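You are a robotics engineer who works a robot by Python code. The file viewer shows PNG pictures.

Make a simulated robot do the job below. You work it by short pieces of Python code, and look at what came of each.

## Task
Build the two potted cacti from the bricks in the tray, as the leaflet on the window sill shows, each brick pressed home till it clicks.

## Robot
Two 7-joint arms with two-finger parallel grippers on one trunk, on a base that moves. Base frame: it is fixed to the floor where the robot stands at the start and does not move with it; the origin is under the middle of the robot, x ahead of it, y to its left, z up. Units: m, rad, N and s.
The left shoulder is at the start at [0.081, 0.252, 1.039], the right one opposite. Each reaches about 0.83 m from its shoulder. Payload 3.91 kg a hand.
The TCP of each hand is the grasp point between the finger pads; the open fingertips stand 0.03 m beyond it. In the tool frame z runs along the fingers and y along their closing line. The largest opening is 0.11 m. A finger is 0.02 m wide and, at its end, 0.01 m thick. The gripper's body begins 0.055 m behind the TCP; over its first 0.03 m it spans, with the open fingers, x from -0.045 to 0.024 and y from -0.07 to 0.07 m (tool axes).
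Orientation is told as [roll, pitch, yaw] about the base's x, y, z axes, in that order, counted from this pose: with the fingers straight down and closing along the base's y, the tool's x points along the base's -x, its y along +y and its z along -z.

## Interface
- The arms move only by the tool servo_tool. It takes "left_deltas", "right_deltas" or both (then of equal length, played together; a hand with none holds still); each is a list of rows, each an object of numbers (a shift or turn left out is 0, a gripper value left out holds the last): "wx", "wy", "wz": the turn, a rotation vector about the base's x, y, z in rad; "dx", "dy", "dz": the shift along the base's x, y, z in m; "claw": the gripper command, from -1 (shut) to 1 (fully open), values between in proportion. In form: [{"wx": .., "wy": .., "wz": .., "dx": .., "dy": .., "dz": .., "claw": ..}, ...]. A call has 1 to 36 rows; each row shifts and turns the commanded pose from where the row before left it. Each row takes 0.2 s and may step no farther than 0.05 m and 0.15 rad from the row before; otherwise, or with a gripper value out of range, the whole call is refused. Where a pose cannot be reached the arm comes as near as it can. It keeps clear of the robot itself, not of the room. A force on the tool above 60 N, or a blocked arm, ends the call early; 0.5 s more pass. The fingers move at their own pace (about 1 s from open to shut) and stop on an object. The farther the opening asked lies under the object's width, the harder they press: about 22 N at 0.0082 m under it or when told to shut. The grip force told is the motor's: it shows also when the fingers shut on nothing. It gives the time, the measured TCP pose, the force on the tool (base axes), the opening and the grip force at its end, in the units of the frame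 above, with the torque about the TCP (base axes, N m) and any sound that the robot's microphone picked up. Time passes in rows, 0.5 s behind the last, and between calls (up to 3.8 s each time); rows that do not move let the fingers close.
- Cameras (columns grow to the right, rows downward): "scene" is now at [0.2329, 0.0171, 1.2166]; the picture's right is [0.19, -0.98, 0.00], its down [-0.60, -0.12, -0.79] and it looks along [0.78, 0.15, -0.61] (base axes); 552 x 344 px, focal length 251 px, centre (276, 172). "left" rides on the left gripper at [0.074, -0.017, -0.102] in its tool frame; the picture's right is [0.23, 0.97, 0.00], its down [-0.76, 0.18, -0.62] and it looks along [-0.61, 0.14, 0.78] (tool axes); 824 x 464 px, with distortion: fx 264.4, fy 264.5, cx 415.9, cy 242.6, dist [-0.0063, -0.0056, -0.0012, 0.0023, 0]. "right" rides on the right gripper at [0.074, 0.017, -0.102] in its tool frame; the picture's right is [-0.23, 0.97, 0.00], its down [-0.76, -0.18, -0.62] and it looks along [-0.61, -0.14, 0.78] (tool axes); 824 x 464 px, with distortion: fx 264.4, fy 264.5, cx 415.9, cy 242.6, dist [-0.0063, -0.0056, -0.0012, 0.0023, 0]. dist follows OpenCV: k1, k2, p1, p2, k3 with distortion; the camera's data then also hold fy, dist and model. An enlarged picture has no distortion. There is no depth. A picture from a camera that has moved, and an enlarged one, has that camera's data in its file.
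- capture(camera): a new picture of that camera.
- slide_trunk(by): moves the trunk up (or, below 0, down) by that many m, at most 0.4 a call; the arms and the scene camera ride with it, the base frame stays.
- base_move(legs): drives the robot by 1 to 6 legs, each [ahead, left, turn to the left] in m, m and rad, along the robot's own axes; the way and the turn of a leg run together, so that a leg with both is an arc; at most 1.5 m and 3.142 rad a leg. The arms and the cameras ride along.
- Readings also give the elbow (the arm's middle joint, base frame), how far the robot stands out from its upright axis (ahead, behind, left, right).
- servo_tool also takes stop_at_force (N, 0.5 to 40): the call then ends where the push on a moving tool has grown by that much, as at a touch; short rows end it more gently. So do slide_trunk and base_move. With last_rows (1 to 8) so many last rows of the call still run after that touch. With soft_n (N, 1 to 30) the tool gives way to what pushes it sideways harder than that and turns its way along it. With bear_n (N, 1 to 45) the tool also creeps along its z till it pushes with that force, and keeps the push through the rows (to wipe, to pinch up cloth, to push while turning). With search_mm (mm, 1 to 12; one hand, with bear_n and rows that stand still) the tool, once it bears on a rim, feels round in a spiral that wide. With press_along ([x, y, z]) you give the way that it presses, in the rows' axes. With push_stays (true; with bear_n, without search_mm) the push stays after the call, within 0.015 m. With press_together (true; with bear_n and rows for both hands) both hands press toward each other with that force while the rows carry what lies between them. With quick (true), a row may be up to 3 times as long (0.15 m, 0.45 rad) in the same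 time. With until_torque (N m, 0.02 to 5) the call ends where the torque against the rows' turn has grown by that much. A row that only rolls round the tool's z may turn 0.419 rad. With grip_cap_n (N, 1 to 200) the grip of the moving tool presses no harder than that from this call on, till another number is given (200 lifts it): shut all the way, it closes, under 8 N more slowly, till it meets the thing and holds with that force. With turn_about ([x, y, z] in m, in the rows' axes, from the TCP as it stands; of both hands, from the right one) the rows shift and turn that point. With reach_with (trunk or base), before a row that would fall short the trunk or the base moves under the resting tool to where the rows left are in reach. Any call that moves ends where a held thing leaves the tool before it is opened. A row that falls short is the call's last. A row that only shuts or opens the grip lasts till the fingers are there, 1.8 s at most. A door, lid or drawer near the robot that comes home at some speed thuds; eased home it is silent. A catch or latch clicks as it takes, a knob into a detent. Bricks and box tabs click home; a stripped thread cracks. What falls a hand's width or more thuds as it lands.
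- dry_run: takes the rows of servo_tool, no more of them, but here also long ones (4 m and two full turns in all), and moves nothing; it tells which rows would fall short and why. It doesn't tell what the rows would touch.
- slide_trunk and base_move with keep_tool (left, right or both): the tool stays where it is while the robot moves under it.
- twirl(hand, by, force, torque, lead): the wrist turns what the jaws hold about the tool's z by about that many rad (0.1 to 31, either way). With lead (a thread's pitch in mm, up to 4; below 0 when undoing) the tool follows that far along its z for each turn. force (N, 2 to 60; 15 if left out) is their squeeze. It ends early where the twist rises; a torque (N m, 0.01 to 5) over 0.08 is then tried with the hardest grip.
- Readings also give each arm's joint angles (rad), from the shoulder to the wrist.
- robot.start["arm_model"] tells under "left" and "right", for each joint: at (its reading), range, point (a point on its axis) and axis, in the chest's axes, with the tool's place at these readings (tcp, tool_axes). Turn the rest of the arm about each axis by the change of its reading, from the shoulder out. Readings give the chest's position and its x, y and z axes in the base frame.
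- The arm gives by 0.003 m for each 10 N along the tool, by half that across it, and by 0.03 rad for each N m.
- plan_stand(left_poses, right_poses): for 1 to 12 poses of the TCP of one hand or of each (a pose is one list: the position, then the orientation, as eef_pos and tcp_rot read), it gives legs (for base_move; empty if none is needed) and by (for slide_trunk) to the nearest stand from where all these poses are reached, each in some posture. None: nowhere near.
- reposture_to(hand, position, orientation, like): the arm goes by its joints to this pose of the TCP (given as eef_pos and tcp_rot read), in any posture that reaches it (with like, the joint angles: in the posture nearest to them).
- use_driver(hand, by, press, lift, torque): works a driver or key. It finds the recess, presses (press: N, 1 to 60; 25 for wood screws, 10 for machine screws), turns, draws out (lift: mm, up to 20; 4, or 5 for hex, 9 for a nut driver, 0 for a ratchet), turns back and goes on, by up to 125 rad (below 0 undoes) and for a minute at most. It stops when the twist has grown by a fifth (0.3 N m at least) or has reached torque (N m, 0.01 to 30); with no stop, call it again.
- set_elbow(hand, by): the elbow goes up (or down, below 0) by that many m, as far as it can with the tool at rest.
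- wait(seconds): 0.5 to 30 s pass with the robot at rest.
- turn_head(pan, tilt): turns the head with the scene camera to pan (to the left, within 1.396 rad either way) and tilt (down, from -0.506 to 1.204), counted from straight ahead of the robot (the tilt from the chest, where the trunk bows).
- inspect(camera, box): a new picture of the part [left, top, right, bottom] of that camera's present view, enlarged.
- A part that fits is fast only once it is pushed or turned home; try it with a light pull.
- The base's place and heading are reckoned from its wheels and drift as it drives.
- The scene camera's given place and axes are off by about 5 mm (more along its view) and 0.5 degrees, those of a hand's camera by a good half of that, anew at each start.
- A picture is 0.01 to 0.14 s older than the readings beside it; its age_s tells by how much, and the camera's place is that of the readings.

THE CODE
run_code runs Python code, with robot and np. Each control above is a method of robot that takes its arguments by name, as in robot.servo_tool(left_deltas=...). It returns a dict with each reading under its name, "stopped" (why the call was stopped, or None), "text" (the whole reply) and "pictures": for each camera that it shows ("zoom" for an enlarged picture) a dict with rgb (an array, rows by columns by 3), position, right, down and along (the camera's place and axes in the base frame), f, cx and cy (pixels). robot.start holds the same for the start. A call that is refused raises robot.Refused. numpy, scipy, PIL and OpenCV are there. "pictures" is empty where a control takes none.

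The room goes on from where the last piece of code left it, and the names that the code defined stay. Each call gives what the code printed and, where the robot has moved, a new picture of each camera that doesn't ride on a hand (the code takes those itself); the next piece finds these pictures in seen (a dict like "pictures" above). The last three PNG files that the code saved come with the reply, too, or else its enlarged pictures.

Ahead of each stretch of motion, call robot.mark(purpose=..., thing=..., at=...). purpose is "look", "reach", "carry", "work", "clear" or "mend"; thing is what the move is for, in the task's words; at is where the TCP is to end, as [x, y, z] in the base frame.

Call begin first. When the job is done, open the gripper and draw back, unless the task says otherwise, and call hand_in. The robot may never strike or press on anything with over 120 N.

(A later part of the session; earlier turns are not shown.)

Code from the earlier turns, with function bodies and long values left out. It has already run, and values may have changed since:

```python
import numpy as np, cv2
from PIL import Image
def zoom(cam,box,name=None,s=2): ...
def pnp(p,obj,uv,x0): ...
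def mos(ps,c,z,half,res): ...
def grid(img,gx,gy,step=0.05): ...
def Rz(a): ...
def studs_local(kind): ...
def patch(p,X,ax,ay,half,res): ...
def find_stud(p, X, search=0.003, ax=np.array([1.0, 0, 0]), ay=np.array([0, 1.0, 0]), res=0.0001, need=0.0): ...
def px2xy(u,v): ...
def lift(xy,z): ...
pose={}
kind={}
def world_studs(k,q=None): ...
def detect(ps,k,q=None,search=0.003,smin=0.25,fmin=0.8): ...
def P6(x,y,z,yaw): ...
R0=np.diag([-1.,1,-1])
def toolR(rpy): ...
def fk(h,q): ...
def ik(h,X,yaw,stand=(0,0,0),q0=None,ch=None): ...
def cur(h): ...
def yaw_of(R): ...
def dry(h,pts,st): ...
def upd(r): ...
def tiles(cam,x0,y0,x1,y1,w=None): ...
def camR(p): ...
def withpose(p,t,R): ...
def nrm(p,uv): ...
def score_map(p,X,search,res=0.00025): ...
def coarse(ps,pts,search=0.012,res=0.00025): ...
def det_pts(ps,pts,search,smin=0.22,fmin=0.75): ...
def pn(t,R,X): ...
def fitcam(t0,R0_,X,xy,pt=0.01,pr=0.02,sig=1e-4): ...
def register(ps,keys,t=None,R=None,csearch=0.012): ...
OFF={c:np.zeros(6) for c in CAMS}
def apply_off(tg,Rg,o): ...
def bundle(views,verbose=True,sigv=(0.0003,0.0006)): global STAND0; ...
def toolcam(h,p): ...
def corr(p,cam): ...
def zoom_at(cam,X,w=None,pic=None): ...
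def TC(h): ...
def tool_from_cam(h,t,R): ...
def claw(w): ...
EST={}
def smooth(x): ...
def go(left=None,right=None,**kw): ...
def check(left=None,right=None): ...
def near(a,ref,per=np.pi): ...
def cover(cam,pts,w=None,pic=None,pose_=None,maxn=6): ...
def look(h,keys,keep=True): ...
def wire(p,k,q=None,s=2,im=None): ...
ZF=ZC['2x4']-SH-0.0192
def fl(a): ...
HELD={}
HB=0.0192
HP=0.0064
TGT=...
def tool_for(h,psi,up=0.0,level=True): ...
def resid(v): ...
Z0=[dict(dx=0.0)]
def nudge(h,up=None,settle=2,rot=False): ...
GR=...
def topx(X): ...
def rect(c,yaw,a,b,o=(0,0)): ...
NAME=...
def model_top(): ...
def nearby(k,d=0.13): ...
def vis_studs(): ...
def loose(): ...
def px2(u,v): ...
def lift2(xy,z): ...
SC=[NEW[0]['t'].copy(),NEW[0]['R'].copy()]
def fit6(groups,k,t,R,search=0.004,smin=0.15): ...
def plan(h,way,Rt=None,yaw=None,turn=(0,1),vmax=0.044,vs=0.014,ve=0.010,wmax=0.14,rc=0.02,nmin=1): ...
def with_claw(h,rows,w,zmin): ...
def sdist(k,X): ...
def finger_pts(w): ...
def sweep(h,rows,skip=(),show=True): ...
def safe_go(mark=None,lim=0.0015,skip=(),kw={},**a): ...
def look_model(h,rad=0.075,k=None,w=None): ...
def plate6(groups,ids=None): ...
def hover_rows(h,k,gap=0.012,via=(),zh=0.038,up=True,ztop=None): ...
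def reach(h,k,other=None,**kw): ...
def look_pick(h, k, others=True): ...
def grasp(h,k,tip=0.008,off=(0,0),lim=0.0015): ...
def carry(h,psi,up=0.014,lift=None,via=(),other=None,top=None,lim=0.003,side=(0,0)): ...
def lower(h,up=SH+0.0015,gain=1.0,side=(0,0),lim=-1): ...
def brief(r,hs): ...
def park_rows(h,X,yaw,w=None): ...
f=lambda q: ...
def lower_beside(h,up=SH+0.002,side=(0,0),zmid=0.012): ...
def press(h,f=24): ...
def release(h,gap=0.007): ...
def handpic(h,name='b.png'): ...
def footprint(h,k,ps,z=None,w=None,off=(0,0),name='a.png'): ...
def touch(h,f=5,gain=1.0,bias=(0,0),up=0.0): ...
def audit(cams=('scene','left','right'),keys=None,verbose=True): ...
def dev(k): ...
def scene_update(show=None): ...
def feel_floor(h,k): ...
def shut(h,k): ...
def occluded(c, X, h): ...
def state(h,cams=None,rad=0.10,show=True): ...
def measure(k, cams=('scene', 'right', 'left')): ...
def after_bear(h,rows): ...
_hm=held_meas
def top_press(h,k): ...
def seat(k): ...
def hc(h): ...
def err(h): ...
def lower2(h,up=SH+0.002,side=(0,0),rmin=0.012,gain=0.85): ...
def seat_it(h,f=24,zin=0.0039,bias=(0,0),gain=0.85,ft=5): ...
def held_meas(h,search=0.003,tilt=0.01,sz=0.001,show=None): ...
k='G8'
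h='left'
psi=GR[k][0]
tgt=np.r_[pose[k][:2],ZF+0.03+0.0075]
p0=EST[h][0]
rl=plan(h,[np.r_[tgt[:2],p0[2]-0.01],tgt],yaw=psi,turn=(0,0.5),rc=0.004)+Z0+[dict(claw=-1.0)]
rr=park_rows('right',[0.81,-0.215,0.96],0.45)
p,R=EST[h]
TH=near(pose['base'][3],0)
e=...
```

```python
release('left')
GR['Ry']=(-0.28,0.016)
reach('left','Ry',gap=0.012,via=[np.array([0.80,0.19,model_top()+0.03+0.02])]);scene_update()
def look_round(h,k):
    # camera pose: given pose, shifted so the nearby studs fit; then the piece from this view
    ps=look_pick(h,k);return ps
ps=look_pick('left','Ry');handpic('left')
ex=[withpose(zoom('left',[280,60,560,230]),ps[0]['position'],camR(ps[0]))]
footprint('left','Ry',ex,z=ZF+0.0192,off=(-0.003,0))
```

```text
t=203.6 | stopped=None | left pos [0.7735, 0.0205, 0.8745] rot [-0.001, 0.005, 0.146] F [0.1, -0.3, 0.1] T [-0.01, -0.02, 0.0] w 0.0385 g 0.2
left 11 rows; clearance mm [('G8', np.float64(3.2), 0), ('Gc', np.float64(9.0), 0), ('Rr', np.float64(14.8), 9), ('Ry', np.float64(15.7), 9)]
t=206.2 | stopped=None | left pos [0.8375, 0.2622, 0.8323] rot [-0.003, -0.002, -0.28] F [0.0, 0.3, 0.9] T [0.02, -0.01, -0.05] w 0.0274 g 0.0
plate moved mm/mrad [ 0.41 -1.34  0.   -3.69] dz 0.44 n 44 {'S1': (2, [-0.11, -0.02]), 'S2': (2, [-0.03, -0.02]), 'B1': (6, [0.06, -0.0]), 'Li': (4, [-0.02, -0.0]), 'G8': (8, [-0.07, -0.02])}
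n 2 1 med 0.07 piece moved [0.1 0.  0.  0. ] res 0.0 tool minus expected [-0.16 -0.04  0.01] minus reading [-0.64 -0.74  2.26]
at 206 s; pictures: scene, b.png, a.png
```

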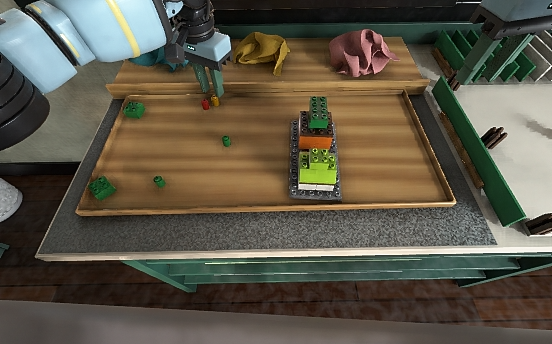

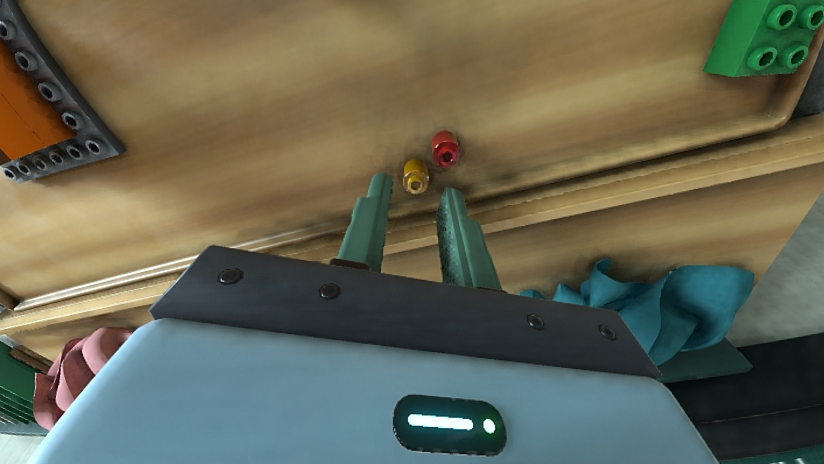

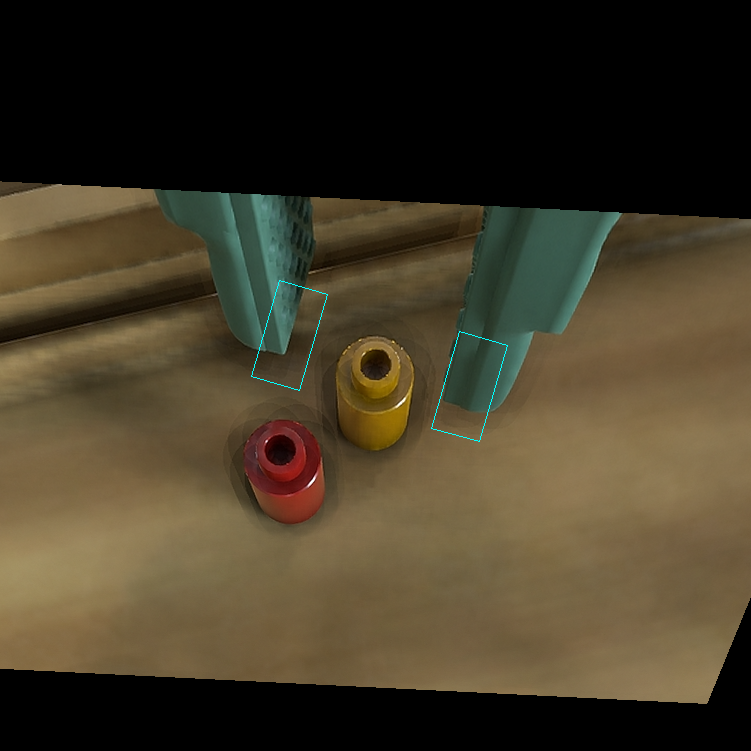

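```python
def look_wide(h,skip=()):
    ids,mp=vis_studs();lo=[k for k in loose() if k not in skip];pts=np.vstack([mp]+[world_studs(k) for k in lo]);sg=np.r_[np.full(len(mp),0.4),np.ones(len(pts)-len(mp))]
    pic=robot.capture(camera=h)['pictures'][h];tg,Rg=apply_off(pic['position'],camR(pic),OFF[h]);m=~occluded(tg,pts,h);pts=pts[m]
    ps=cover(h,pts,w=170,pic=pic,maxn=7);t,R=tg.copy(),Rg.copy()
    for search,sig in((0.004,8e-4),(0.002,3e-4)):
        D=det_pts([withpose(p,t,R) for p in ps],pts,search,smin=0.17,fmin=0.75)
        t,R,e=fitcam(tg,Rg,pts[[a[0] for a in D]],np.array([a[1] for a in D]),sig=sig,pt=0.002,pr=0.003)
    p,Rt=tool_from_cam(h,t,R);print('wide n',len(D),'med',np.round(np.median(e)*1e3,2),'tool minus expected',np.round((p-EST[h][0])*1e3,2),'minus reading',np.round((p-cur(h)[0])*1e3,2));EST[h]=(p,Rt)
    return t,R
def fix_round(h,k,t,R):
    z=withpose(zoom_at(h,pose[k][:3],w=137),t,R);f=find_stud(z,pose[k][:3],0.003);print(k,'moved',np.round((f[0]-pose[k][:3])*1e3,2),round(f[2],2),f[3]);pose[k][:2]=f[0][:2]
t,R=look_wide('left');fix_round('left','Ry',t,R)
grasp('left','Ry',tip=0.0095,off=(-0.003,0))
t,R=look_wide('left');p,Rt=EST['left'];H=HELD['left'];H['t']=Rt.T@(pose['Ry'][:3]-p)*[1,0,1];H['R']=Rt.T@np.eye(3)
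held_meas('left',tilt=1e-4,sz=0.0002,show='a.png');handpic('left')
```

```text
wide n 15 med 0.22 tool minus expected [ 0.05 -0.17 -0.42] minus reading [-0.59 -0.91  1.83]
Ry moved [-0.37 -0.19  0.  ] 0.81 1.0
left 4 rows; clearance mm [('Rr', np.float64(5.7), 0), ('Ry', np.float64(5.8), 1), ('Rg2', np.float64(96.3), 1), ('Gb', np.float64(120.4), 1)]
t=207.5 | stopped=None | left pos [0.8406, 0.2623, 0.809] rot [-0.003, -0.001, -0.28] F [0.3, -0.1, 1.0] T [-0.02, 0.02, 0.0] w 0.0147 g 21.9
wide n 5 med 0.1 tool minus expected [-0.16  0.68  2.41] minus reading [-1.14 -1.13 -0.54]
held Ry n 1 err 0.0 t mm [ 2.24  0.21 18.44] rpy [ 0.0006 -0.0012  0.2827] change [-0.4  0.2 -0.   0.   0.   0. ]
at 208 s; pictures: scene, a.png, b.png
```

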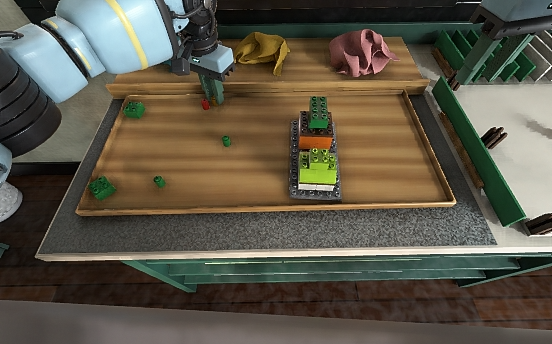

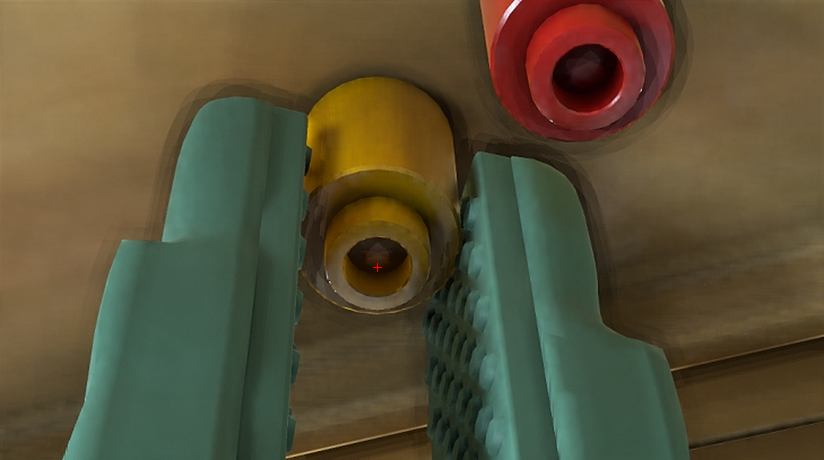

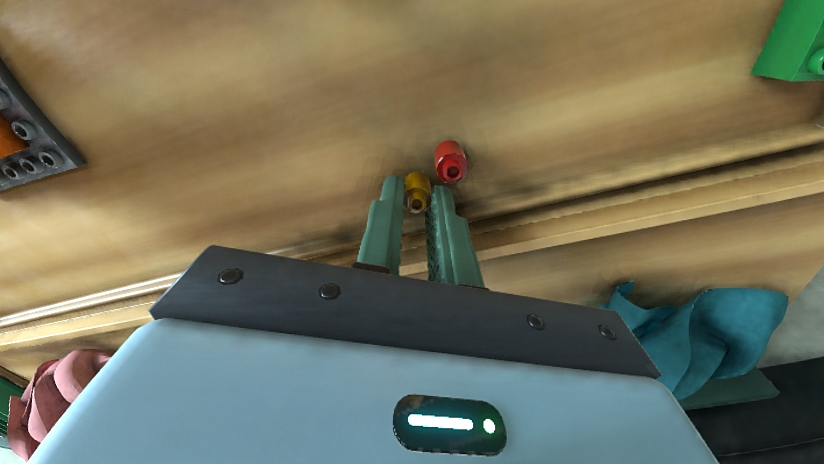

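```python
def held_meas(h,search=0.003,tilt=0.01,sz=0.001,show=None):
    H=HELD[h];kd=kind[H['k']]
    if kd in('slope','2x2'):
        H.setdefault('R0',H['R'].copy());H['R']=H['R0'].copy();tilt=0.002 if kd=='slope' else 0.004
    if kd=='1x1': tilt=1e-4;sz=min(sz,0.0003)
    return _hm(h,search,tilt,sz,show)
carry('left',-0.1,up=0.012,top=seat('Li')[2],lift=ZF+0.10,via=[np.array([0.70,0.12,seat('Li')[2]+0.042+0.02])],lim=0.004)
e=state('left',cams=['left','scene','right']);handpic('left')
zoom_s=zoom_at('scene',seat('Ry')[:3],w=60);Image.fromarray(zoom_s['rgb']).save('c.png')
```

```text
left 13 rows; clearance mm [('Rr', np.float64(5.5), 0), ('Li', np.float64(7.6), 11), ('S1', np.float64(26.8), 11), ('S2', np.float64(26.8), 11)]
t=210.3 | stopped=None | left pos [0.6857, 0.014, 0.8897] rot [-0.001, -0.001, -0.105] F [0.4, -0.7, -1.3] T [-0.05, 0.02, -0.02] w 0.0146 g 22.2
held Ry n 1 err 0.0 t mm [ 2.14  0.23 18.44] rpy [ 0.0006 -0.0012  0.2827] change [-0.1  0.  -0.   0.   0.   0. ]
views [('left', 12, 0), ('scene', 26, 1), ('right', 30, 0)] med 0.044 dt [ 0.11 -0.04 -0.19] minus expected [-0.77 -1.47 -0.87] rot vs given [ 2.1 -0.5 -1.4]
brick vs seat (u,v,z) mm [ 0.97  1.34 11.32] tilt [ 0.0006 -0.0022] yaw err 0
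at 210 s; pictures: scene, a.png, b.png, c.png
```

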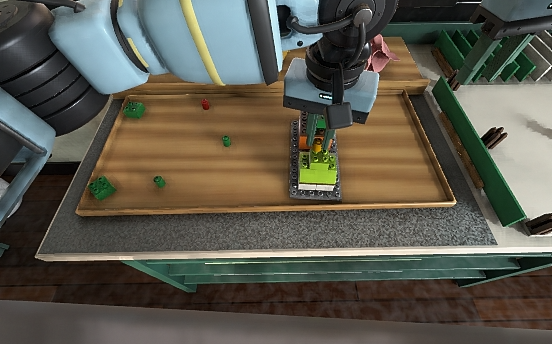

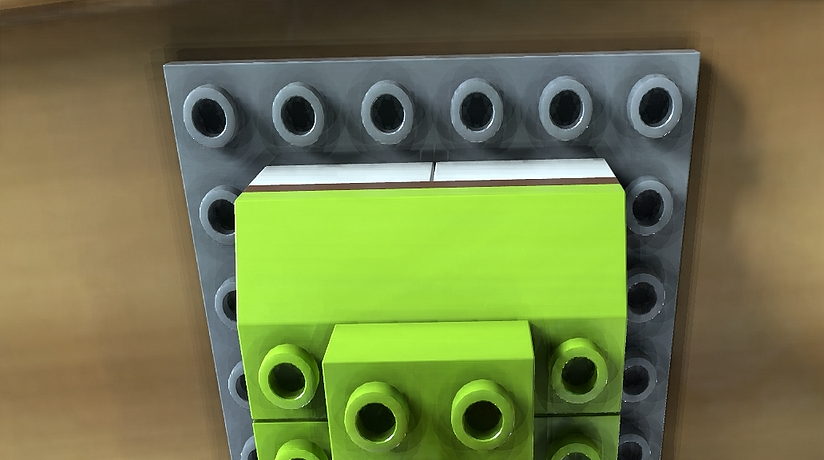

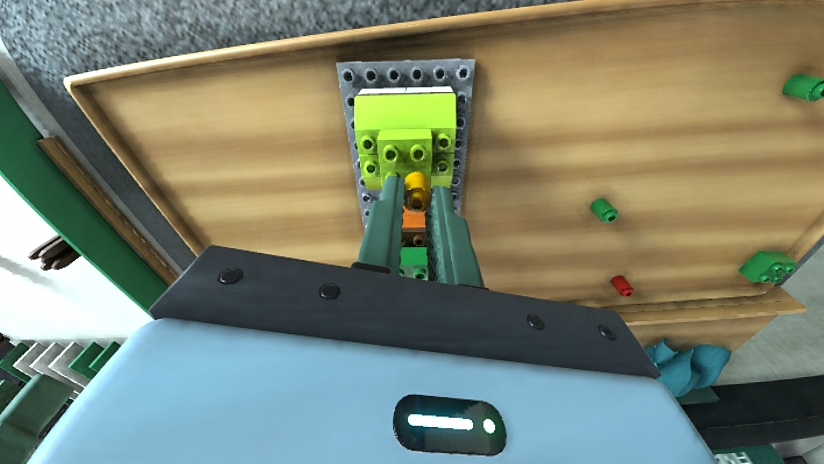

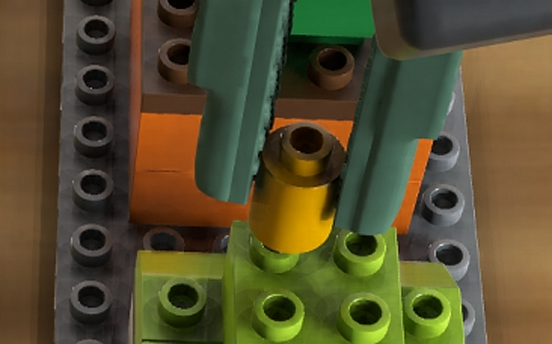

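```python
def seat_round(h,bias=(0,0)):
    for i in range(2):
        r=touch(h,f=5,bias=bias,up=0.0003 if i else -0.0003,gain=0.85);e=state(h);ck='click' in r['text']
        if ck: print('CLICK');return True
        if e[2]<0.0036:
            ok=press(h,9);e=state(h);print('CLICK' if ok else 'NO CLICK');return ok
        if np.abs(e[:2]-bias).max()<0.0003: break
    print('NOT ENTERED');return False
lower2('left');e=state('left')
ok=seat_round('left') if np.abs(e[:2]).max()<0.0025 else None
zoom_s=zoom_at('scene',seat('Ry')[:3],w=60);Image.fromarray(zoom_s['rgb']).save('c.png')
```

```text
t=211.3 | stopped=None | left pos [0.6869, 0.0157, 0.8854] rot [0.001, 0.0, -0.096] F [0.1, 0.7, 0.3] T [0.0, -0.02, 0.02] w 0.0146 g 22.1
held Ry n 1 err 0.0 t mm [ 2.28  0.2  18.26] rpy [ 0.0006 -0.0012  0.2827] change [0. 0. 0. 0. 0. 0.]
views [('left', 18, 0), ('scene', 24, 1)] med 0.035 dt [ 0.2  -0.05 -0.35] minus expected [ 0.36  0.19 -1.16] rot vs given [-1.9 -0.4 -1. ]
brick vs seat (u,v,z) mm [0.05 0.11 5.59] tilt [-0.0009 -0.0006] yaw err 0
brick vs seat (u,v,z) mm [0.05 0.11 5.59] tilt [-0.0009 -0.0006] yaw err 0
t=212.8 | stopped=stopped in row 5 (left hand): the force on the tool changed by as much as was asked; the commanded pose now li | left pos [0.6884, 0.0152, 0.8831] rot [0.001, 0.0, -0.096] F [0.7, -0.5, 0.7] T [-0.04, -0.02, 0.01] w 0.0146 g 21.7
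held Ry n 1 err 0.0 t mm [ 2.46  0.15 17.91] rpy [ 0.0006 -0.0012  0.2827] change [-0.  0. -0.  0.  0.  0.]
views [('left', 17, 0), ('scene', 23, 1)] med 0.032 dt [ 0.03 -0.01 -0.05] minus expected [-2.03  0.94 -0.73] rot vs given [-1.7  1.2 -1.9]
brick vs seat (u,v,z) mm [ 0.11 -1.2   4.1 ] tilt [-0.0008 -0.0018] yaw err 0
brick vs seat (u,v,z) mm [ 0.11 -1.2   4.1 ] tilt [-0.0008 -0.0018] yaw err 0
t=214.1 | stopped=stopped in row 4 (left hand): the force on the tool changed by as much as was asked; the commanded pose now li | left pos [0.6862, 0.0146, 0.8829] rot [-0.001, 0.0, -0.096] F [-0.1, 0.1, 0.6] T [0.0, 0.04, 0.04] w 0.0146 g 22.3
held Ry n 1 err 0.0 t mm [ 2.49  0.14 17.86] rpy [ 0.0006 -0.0012  0.2827] change [ 0. -0.  0.  0.  0.  0.]
views [('left', 13, 0), ('scene', 25, 1)] med 0.038 dt [-0.16  0.04  0.28] minus expected [-0.54 -0.16 -0.32] rot vs given [ 0.  -1.3 -1.5]
brick vs seat (u,v,z) mm [0.88 0.35 4.03] tilt [ 0.0007 -0.0026] yaw err 0
NOT ENTERED
at 214 s; pictures: scene, a.png, c.png
```

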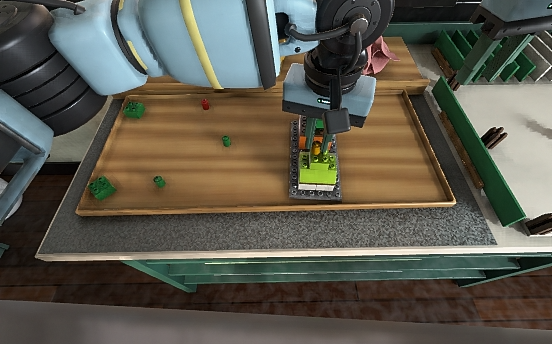

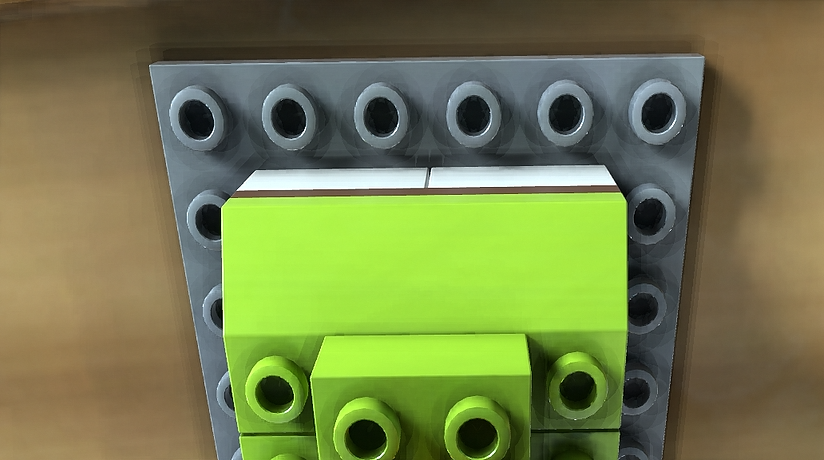

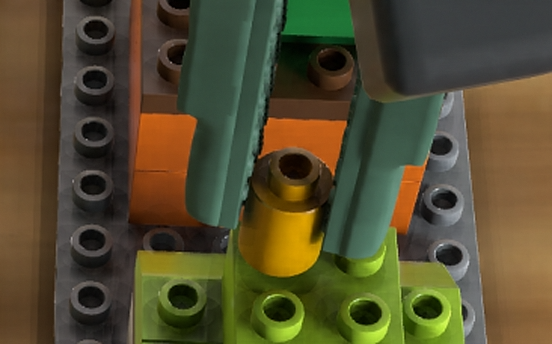

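```python
def slide(h,gain=0.9,bias=(0,0),dz=0.0):
    e,dy=err(h);d=-Rz(pose['base'][3])@np.array([e[0]-bias[0],e[1]-bias[1],0])*gain
    go(**{h:[dict(dx=float(d[0]),dy=float(d[1]),dz=dz)]+Z0});return state(h)
e=slide('left',bias=(-0.0002,0))
```

```text
brick vs seat (u,v,z) mm [0.88 0.35 4.03] tilt [ 0.0007 -0.0026] yaw err 0
t=214.5 | stopped=None | left pos [0.687, 0.0154, 0.8833] rot [-0.001, 0.002, -0.096] F [0.0, -0.7, 0.3] T [0.0, 0.0, 0.02] w 0.0146 g 22.0
held Ry n 1 err 0.0 t mm [ 2.33  0.19 18.14] rpy [ 0.0006 -0.0012  0.2827] change [-0.  0. -0.  0.  0.  0.]
views [('left', 18, 0), ('scene', 24, 1)] med 0.034 dt [ 0.21 -0.05 -0.37] minus expected [-0.12 -0.01 -0.3 ] rot vs given [-0.7  1.5 -0.2]
brick vs seat (u,v,z) mm [0.25 0.07 4.1 ] tilt [-0.0012 -0.0013] yaw err 0
at 215 s; pictures: scene, a.png
```

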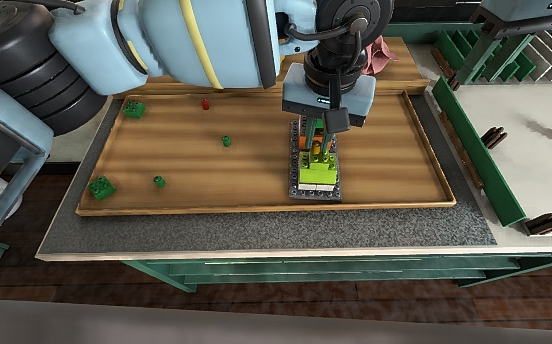

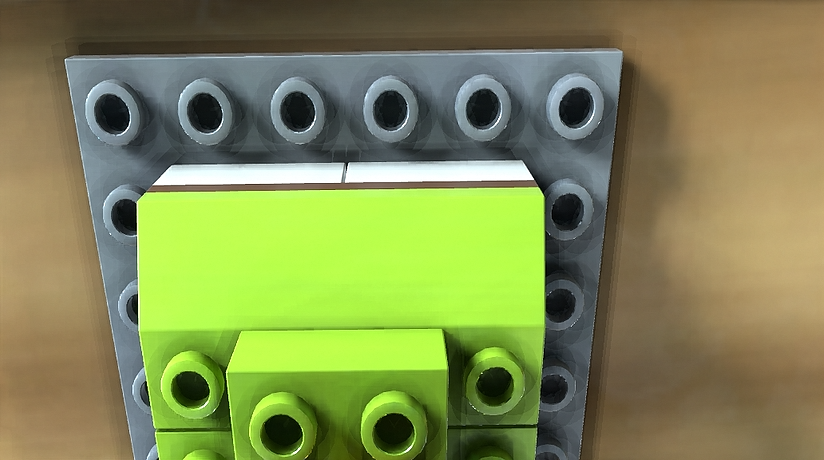

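```python
r=go(left=[dict(dx=0.0002,dz=-0.002)]+[dict(dz=-0.002)]*6,stop_at_force=9);e=state('left')
zoom_s=zoom_at('scene',seat('Ry')[:3],w=60);Image.fromarray(zoom_s['rgb']).save('c.png')
```

```text
t=216.2 | stopped=stopped in row 6 (left hand): the force on the tool changed by as much as was asked; the commanded pose now li | left pos [0.6874, 0.0138, 0.8785] rot [0.001, 0.0, -0.096] F [0.5, 0.2, 0.9] T [-0.01, 0.03, 0.0] w 0.0146 g 22.2 | heard: click
held Ry n 1 err 0.0 t mm [ 2.55  0.13 17.77] rpy [ 0.0006 -0.0012  0.2827] change [0. 0. 0. 0. 0. 0.]
views [('left', 13, 0), ('scene', 23, 1)] med 0.035 dt [-0.18  0.04  0.33] minus expected [-0.63  1.2  -0.13] rot vs given [-0.2 -0.6 -2.2]
brick vs seat (u,v,z) mm [-0.27 -0.04 -0.14] tilt [ 0.0002 -0.0027] yaw err 0
at 216 s; pictures: scene, a.png, c.png
```

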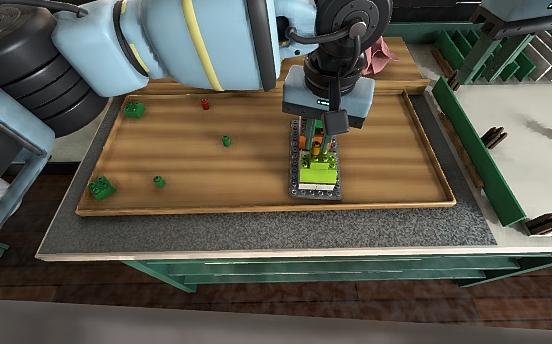

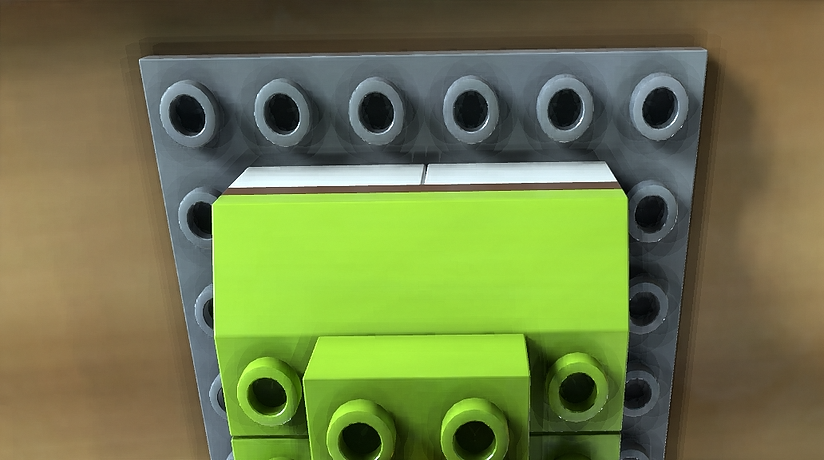

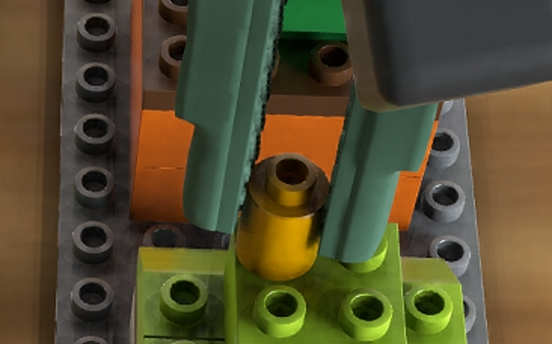

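```python
release('left');scene_update()
ims=[]
for k,psi in(('Ga',GR['Ga'][0]),('Gb',near(pose['Gb'][3],1.6,np.pi/2))):
    GR[k]=(psi,0.032);S3=[withpose(p,*SC) for p in cover('scene',world_studs(k),w=110,maxn=1)];footprint('left',k,S3,w=0.044,z=ZF+0.009,name='t.png');ims.append(np.array(Image.open('t.png')));print(k,psi)
Image.fromarray(np.hstack(ims)).save('a.png')
import os;os.remove('t.png')
```

```text
t=216.8 | stopped=None | left pos [0.6874, 0.0139, 0.8785] rot [0.001, 0.0, -0.096] F [0.7, 0.6, -0.1] T [-0.04, -0.01, 0.0] w 0.0223 g 0.0
plate moved mm/mrad [ 0.99 -0.36  0.    1.67] dz 0.36 n 29 {'S1': (2, [-0.14, 0.0]), 'S2': (2, [-0.05, -0.02]), 'Li': (2, [0.07, 0.02]), 'Ry': (1, [-0.15, -0.01])}
Ga 0.9935805673575069
Gb 1.623065903566311
at 217 s; pictures: scene, a.png
```

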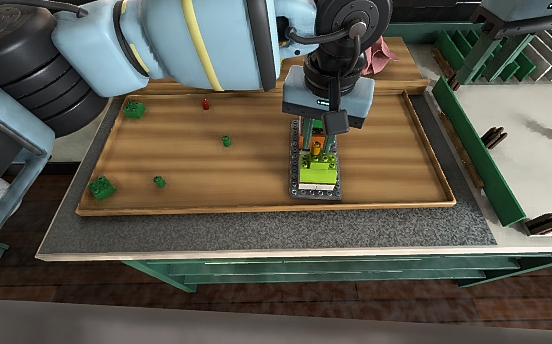

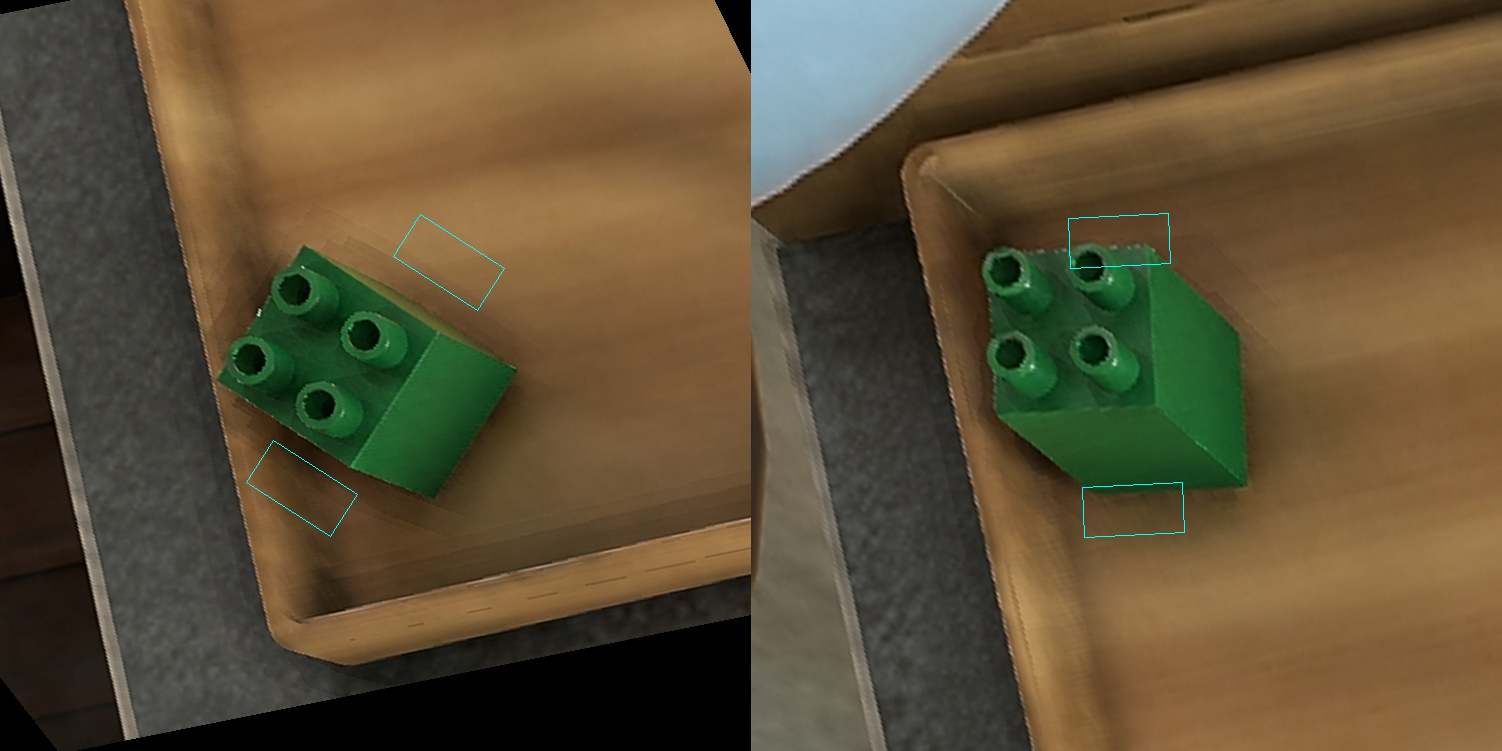

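```python
reach('left','Ga',gap=0.010,via=[np.array([0.64,0.20,model_top()+0.03+0.02])]);scene_update()
ps=look_pick('left','Ga');handpic('left')
ex=[withpose(zoom('left',[280,60,580,230]),ps[0]['position'],camR(ps[0]))]
footprint('left','Ga',ex,z=ZF+0.0095,off=(0.0035,0))
```

```text
left 14 rows; clearance mm [('Ry', np.float64(3.0), 0), ('Li', np.float64(11.6), 0), ('Ga', np.float64(15.3), 12), ('S2', np.float64(30.8), 0)]
t=219.8 | stopped=None | left pos [0.57, 0.3928, 0.8339] rot [0.001, -0.003, 0.994] F [0.3, -0.5, 0.5] T [0.02, -0.01, 0.02] w 0.0417 g 0.1
plate moved mm/mrad [ 0.08 -0.03  0.    0.2 ] dz 0.36 n 45 {'S1': (2, [-0.06, -0.02]), 'S2': (2, [-0.05, -0.01]), 'B1': (6, [0.08, 0.01]), 'Li': (3, [-0.01, 0.02]), 'G8': (8, [-0.12, -0.03]), 'Ry': (1, [-0.04, 0.03])}
n 4 4 med 0.02 piece moved [0.  0.  0.  0.4] res 0.03 tool minus expected [ 2.03  0.29 -1.49] minus reading [ 3.2  -1.06 -0.84]
at 220 s; pictures: scene, b.png, a.png
```

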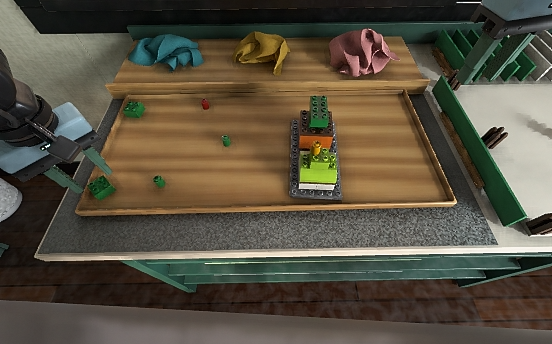

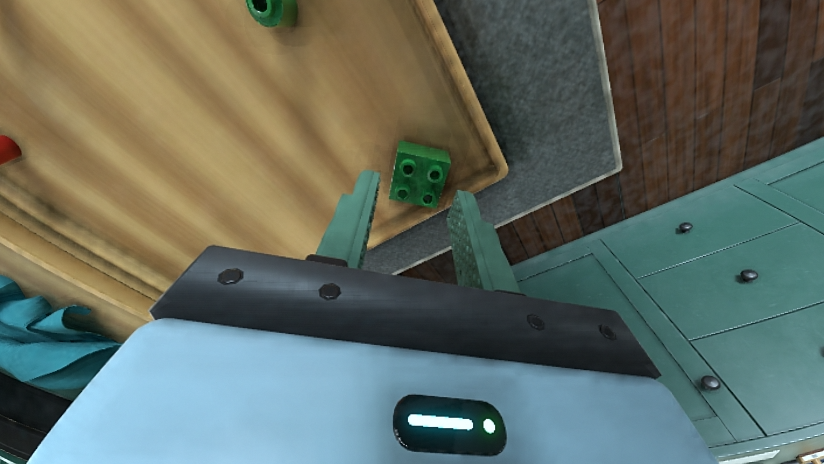

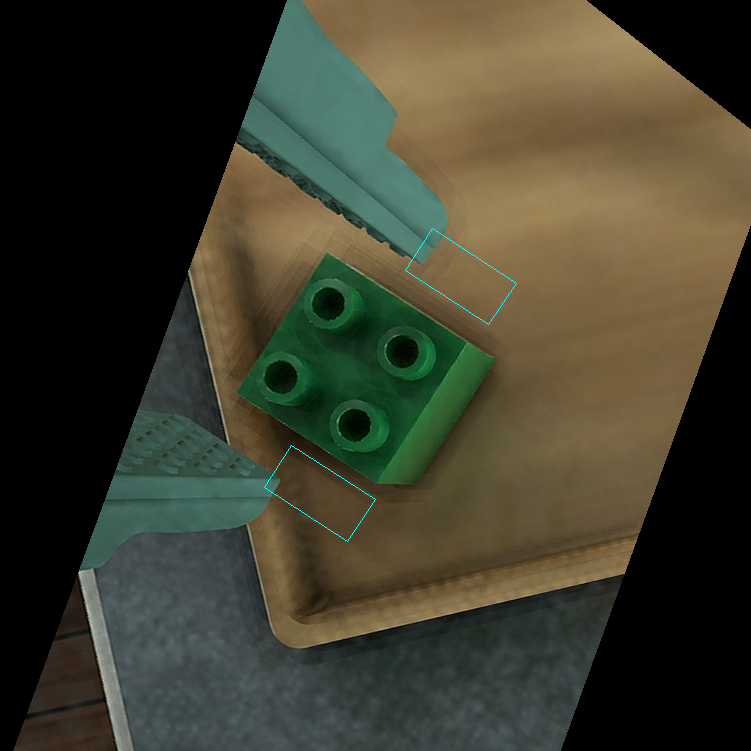

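```python
grasp('left','Ga',tip=0.0125,off=(0.0035,0));held_meas('left')
TH=near(pose['base'][3],0)
carry('left',TH,up=0.013,top=seat('G8')[2],lift=ZF+0.11,via=[np.array([0.755,0.13,seat('G8')[2]+0.043+0.02])],lim=0.004)
e=state('left',cams=['left','scene','right']);handpic('left')
```

```text
left 4 rows; clearance mm [('Ga', np.float64(4.8), 0), ('Rg1', np.float64(64.0), 1)]
t=221.3 | stopped=None | left pos [0.5664, 0.3868, 0.811] rot [-0.003, 0.001, 0.993] F [-1.0, 0.4, 0.4] T [-0.03, 0.0, 0.03] w 0.0307 g 21.9
held Ga n 4 err 0.09 t mm [-5.03  0.02 19.36] rpy [-2.9000e-03  5.0000e-04  1.5647e+00] change [-1.5  0.   0.4  0.5 -2.9  6.1]
left 16 rows; clearance mm [('G8', np.float64(8.6), 14), ('Gc', np.float64(27.8), 14), ('B1', np.float64(47.0), 14), ('O3', np.float64(53.4), 14)]
t=224.9 | stopped=None | left pos [0.7686, 0.0159, 0.9137] rot [0.0, 0.004, 0.153] F [0.0, 0.1, -0.2] T [-0.03, -0.01, -0.01] w 0.0307 g 22.0
held Ga n 4 err 0.07 t mm [-5.4   0.09 19.65] rpy [-2.7000e-03 -2.0000e-04  1.5706e+00] change [-0.4  0.1  0.3 -0.2 -2.7  0.2]
views [('left', 24, 0), ('scene', 24, 4), ('right', 30, 0)] med 0.044 dt [ 0.01 -0.01 -0.  ] minus expected [-0.52 -2.82  1.67] rot vs given [-0.9 -1.7 -1.2]
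brick vs seat (u,v,z) mm [ 0.84  2.72 14.8 ] tilt [ 0.0009 -0.    ] yaw err 0.0056
at 225 s; pictures: scene, a.png, b.png
```

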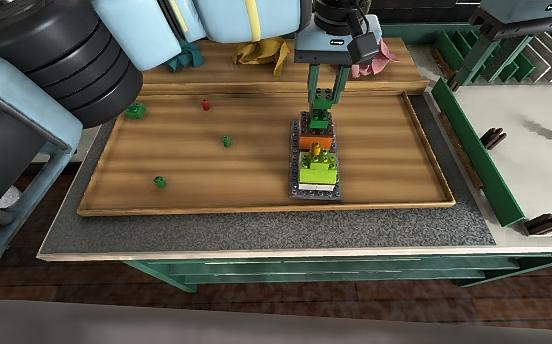

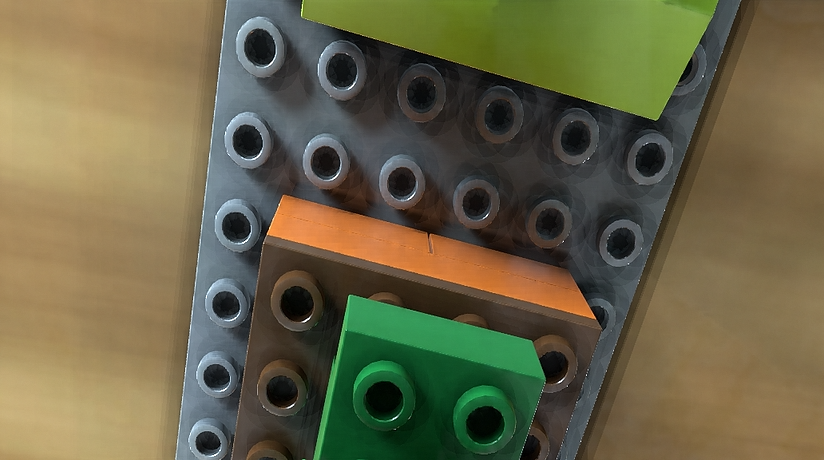

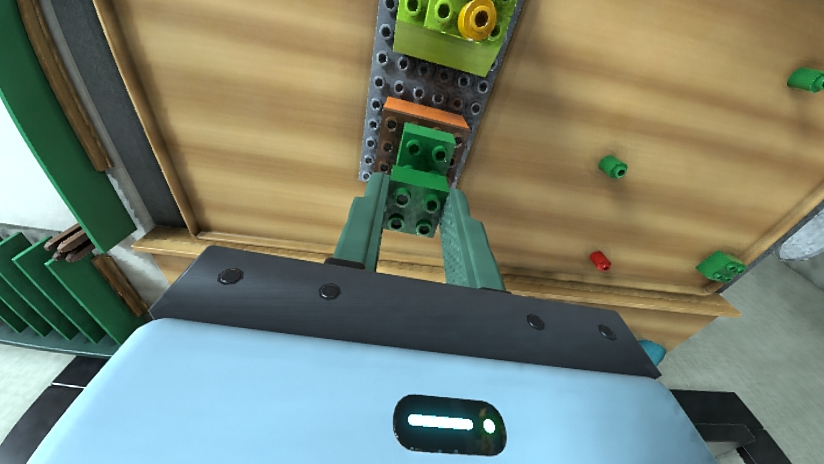

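```python
def seat_it(h,f=24,zin=0.0039,bias=(0,0),gain=0.85,ft=5):
    touch(h,f=ft,bias=bias,up=-0.0003,gain=gain);e=state(h)
    if e[2]>=zin:
        for j in range(2):
            if np.linalg.norm(e[:2]-bias)>0.0004: e=slide(h,bias=bias,gain=0.85)
        if np.linalg.norm(e[:2]-bias)>0.0007: print('NOT ALIGNED');return False
        go(**{h:[dict(dz=-0.002)]*5},stop_at_force=ft);e=state(h)
    if e[2]<zin:
        ok=press(h,f);e=state(h);print('CLICK' if ok else 'NO CLICK');return ok
    print('NOT ENTERED');return False
lower2('left');e=state('left')
ok=seat_it('left',f=16,ft=4) if np.abs(e[:2]).max()<0.0025 else None
```

```text
t=225.7 | stopped=None | left pos [0.7684, 0.02, 0.9047] rot [0.002, 0.004, 0.153] F [-0.1, 1.0, -0.1] T [0.0, -0.01, -0.02] w 0.0307 g 21.9
held Ga n 4 err 0.07 t mm [-5.41  0.1  19.68] rpy [-2.600e-03 -3.000e-04  1.571e+00] change [-0.   0.   0.  -0.3 -2.6 -0.3]
views [('left', 23, 0), ('scene', 24, 4)] med 0.037 dt [-0.01 -0.01  0.05] minus expected [-1.05  0.75  0.03] rot vs given [-2.  -1.6  1.4]
brick vs seat (u,v,z) mm [ 0.99 -0.64  6.35] tilt [ 0.0013 -0.0013] yaw err 0.007
brick vs seat (u,v,z) mm [ 0.99 -0.64  6.35] tilt [ 0.0013 -0.0013] yaw err 0.007
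t=227.2 | stopped=stopped in row 5 (left hand): the force on the tool changed by as much as was asked; the commanded pose now li | left pos [0.7699, 0.0195, 0.9027] rot [0.0, 0.004, 0.153] F [1.1, 0.7, 0.5] T [0.02, -0.01, -0.01] w 0.0307 g 22.3
held Ga n 4 err 0.08 t mm [-5.41  0.1  19.68] rpy [-2.7000e-03 -3.0000e-04  1.5711e+00] change [ 0.   0.  -0.  -0.3 -2.7 -0.3]
views [('left', 22, 0), ('scene', 22, 4)] med 0.029 dt [ 0.02 -0.02 -0.03] minus expected [-1.32 -0.53 -0.38] rot vs given [ 0.1 -0.2 -0.7]
brick vs seat (u,v,z) mm [-0.06  0.01  3.45] tilt [ 0.0017 -0.0011] yaw err 0.0055
t=228.7 | stopped=stopped in row 5 (left hand): the force on the tool changed by as much as was asked; the commanded pose now li | left pos [0.7684, 0.0196, 0.899] rot [0.0, 0.002, 0.153] F [1.4, 0.7, 2.6] T [-0.01, -0.02, 0.0] w 0.0307 g 21.8 | heard: click
held Ga n 4 err 0.08 t mm [-5.43  0.11 19.71] rpy [-2.8000e-03 -4.0000e-04  1.5711e+00] change [-0.   0.   0.1 -0.4 -2.8 -0.3]
views [('left', 22, 0), ('scene', 24, 4)] med 0.031 dt [ 0.04 -0.02 -0.06] minus expected [ 0.13 -0.58  0.22] rot vs given [ 0.1 -0.5 -1.6]
brick vs seat (u,v,z) mm [-0.04 -0.01  0.36] tilt [0.0005 0.0002] yaw err 0.0053
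CLICK
at 229 s; pictures: scene, a.png
```

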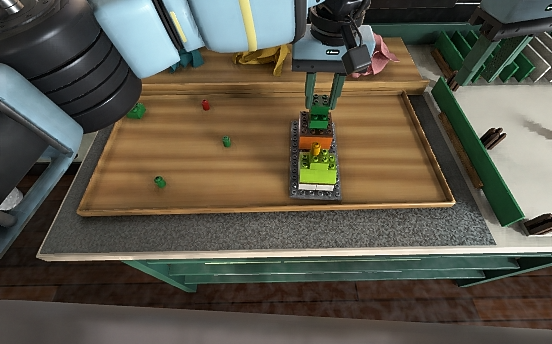

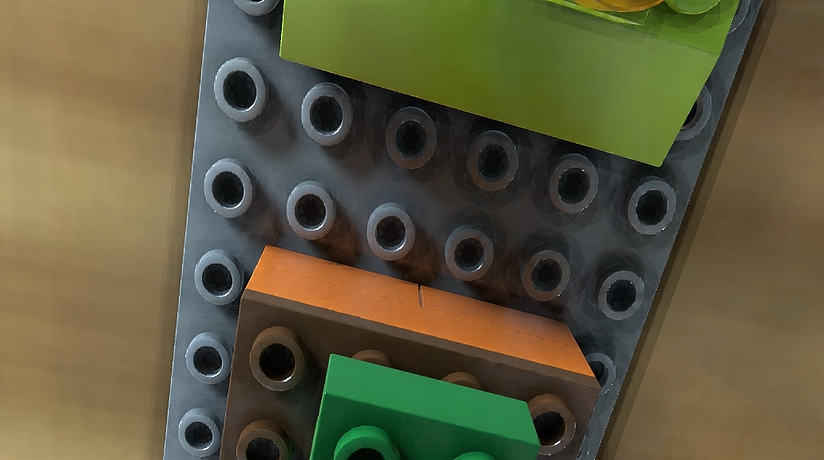

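```python
release('left');TH=near(pose['base'][3],0)
for k in('Rg1','Rg2','Rr'): GR[k]=(TH,0.016)
TGT['Rg2']=(1,2,4*HB+HP,0);TGT['Rg1']=(4,2,4*HB+HP,0)
def reach_round(k,off,via):
    q=pose[k].copy();psi=GR[k][0];pose[k][:3]+=Rz(psi)@R0@np.array([off,0,0]);rows=hover_rows('left',k,gap=0.013,via=via);tgt=np.r_[pose[k][:2],ZF+0.0395];pose[k]=q
    safe_go(mark=('reach',NAME[k],tgt),left=rows);scene_update()
    t,R=look_wide('left');fix_round('left',k,t,R)
def grasp_round(k,off):
    grasp('left',k,tip=0.0095,off=(off,0));t,R=look_wide('left');p,Rt=EST['left'];H=HELD['left'];H['t']=Rt.T@(pose[k][:3]-p)*[1,0,1];H['R']=Rt.T@np.eye(3)
    held_meas('left',sz=0.0002,show='a.png');handpic('left')
reach_round('Rg2',-0.0055,[np.array([0.745,0.13,model_top()+0.03+0.02])]);handpic('left')
```

```text
t=229.4 | stopped=None | left pos [0.768, 0.0217, 0.9] rot [-0.001, 0.002, 0.153] F [0.4, -0.1, 0.4] T [0.02, -0.01, -0.01] w 0.0387 g 0.1
left 10 rows; clearance mm [('Ga', np.float64(3.3), 0), ('G8', np.float64(13.5), 0), ('Rg2', np.float64(15.9), 8), ('Gc', np.float64(32.5), 0)]
t=231.9 | stopped=None | left pos [0.7292, 0.1986, 0.8358] rot [-0.003, 0.003, 0.152] F [0.2, -0.7, 0.1] T [0.04, 0.01, -0.01] w 0.0286 g 0.1
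plate moved mm/mrad [-0.49  0.65  0.    1.59] dz 0.43 n 43 {'S1': (2, [-0.08, -0.0]), 'S2': (2, [-0.04, -0.03]), 'B1': (6, [0.08, -0.02]), 'Li': (3, [0.02, 0.02]), 'G8': (3, [-0.04, 0.01]), 'Ry': (1, [-0.03, -0.01]), 'Ga': (4, [-0.14, 0.01])}
wide n 20 med 0.24 tool minus expected [ 0.25 -0.74  0.69] minus reading [ 0.64 -0.05 -0.56]
Rg2 moved [-0.24 -0.19  0.  ] 0.88 1.0
at 232 s; pictures: scene, b.png
```

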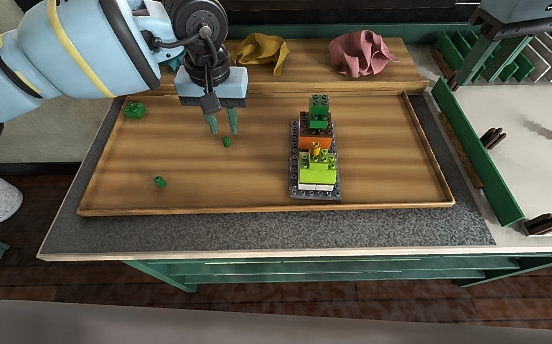

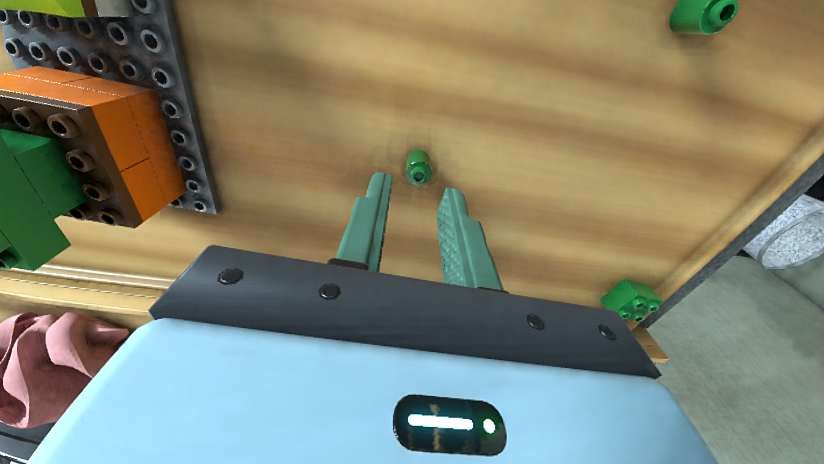

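```python
grasp_round('Rg2',-0.0055)
```

```text
left 4 rows; clearance mm [('Rg2', np.float64(6.0), 0), ('Rr', np.float64(86.3), 1), ('B1', np.float64(89.9), 1), ('O1', np.float64(92.9), 1)]
t=233.1 | stopped=None | left pos [0.7295, 0.2, 0.8058] rot [-0.002, -0.002, 0.14] F [-0.2, -0.1, -0.8] T [-0.02, 0.02, -0.04] w 0.0149 g 21.6
wide n 15 med 0.15 tool minus expected [0.03 0.33 0.7 ] minus reading [-0.12 -0.57  0.95]
held Rg2 n 1 err 0.0 t mm [ 6.    0.02 16.71] rpy [-0.0026  0.0028 -0.1443] change [0.4 0.  0.  0.  0.  0. ]
at 233 s; pictures: scene, a.png, b.png
```

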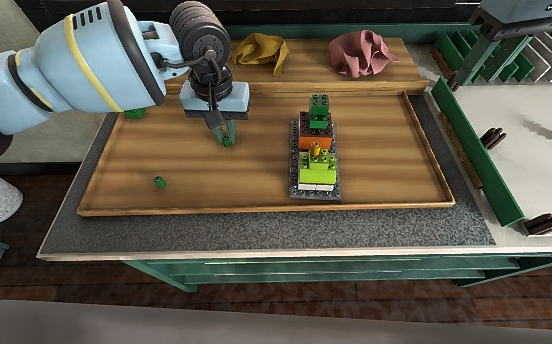

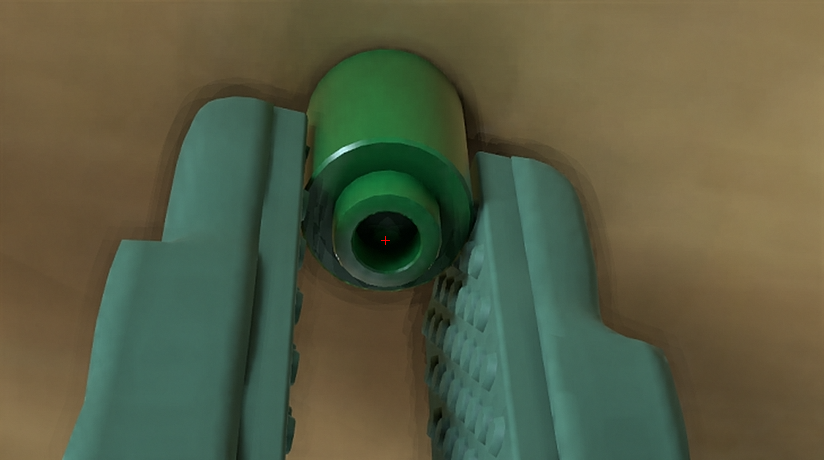

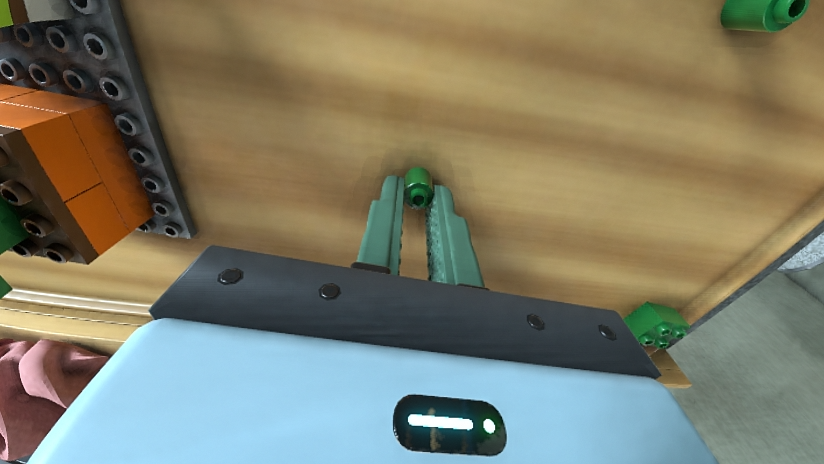

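```python
TH=near(pose['base'][3],0)
carry('left',TH,up=0.012,side=(-0.006,0),top=seat('Ga')[2]-0.004,lift=ZF+0.11,via=[np.array([0.795,0.11,seat('Ga')[2]+0.04+0.012])],lim=0.004)
e=state('left',cams=['left','scene','right']);handpic('left')
```

```text
left 11 rows; clearance mm [('Ga', np.float64(6.0), 9), ('G8', np.float64(7.6), 9), ('Gc', np.float64(27.5), 9), ('B1', np.float64(46.0), 9)]
t=235.5 | stopped=None | left pos [0.8079, 0.035, 0.9071] rot [0.002, 0.001, 0.152] F [-0.5, 0.6, -0.6] T [0.01, 0.0, -0.01] w 0.0149 g 22.3
held Rg2 n 1 err 0.0 t mm [ 5.93  0.05 16.71] rpy [-0.0026  0.0028 -0.1443] change [-0.1  0.  -0.   0.   0.   0. ]
views [('left', 25, 0), ('scene', 20, 1), ('right', 28, 0)] med 0.04 dt [ 0.05 -0.01 -0.09] minus expected [-0.07  1.16 -0.42] rot vs given [-1.   0.8  0.9]
brick vs seat (u,v,z) mm [-6.09 -1.17 11.68] tilt [-0.0016  0.0052] yaw err 0
at 236 s; pictures: scene, a.png, b.png
```

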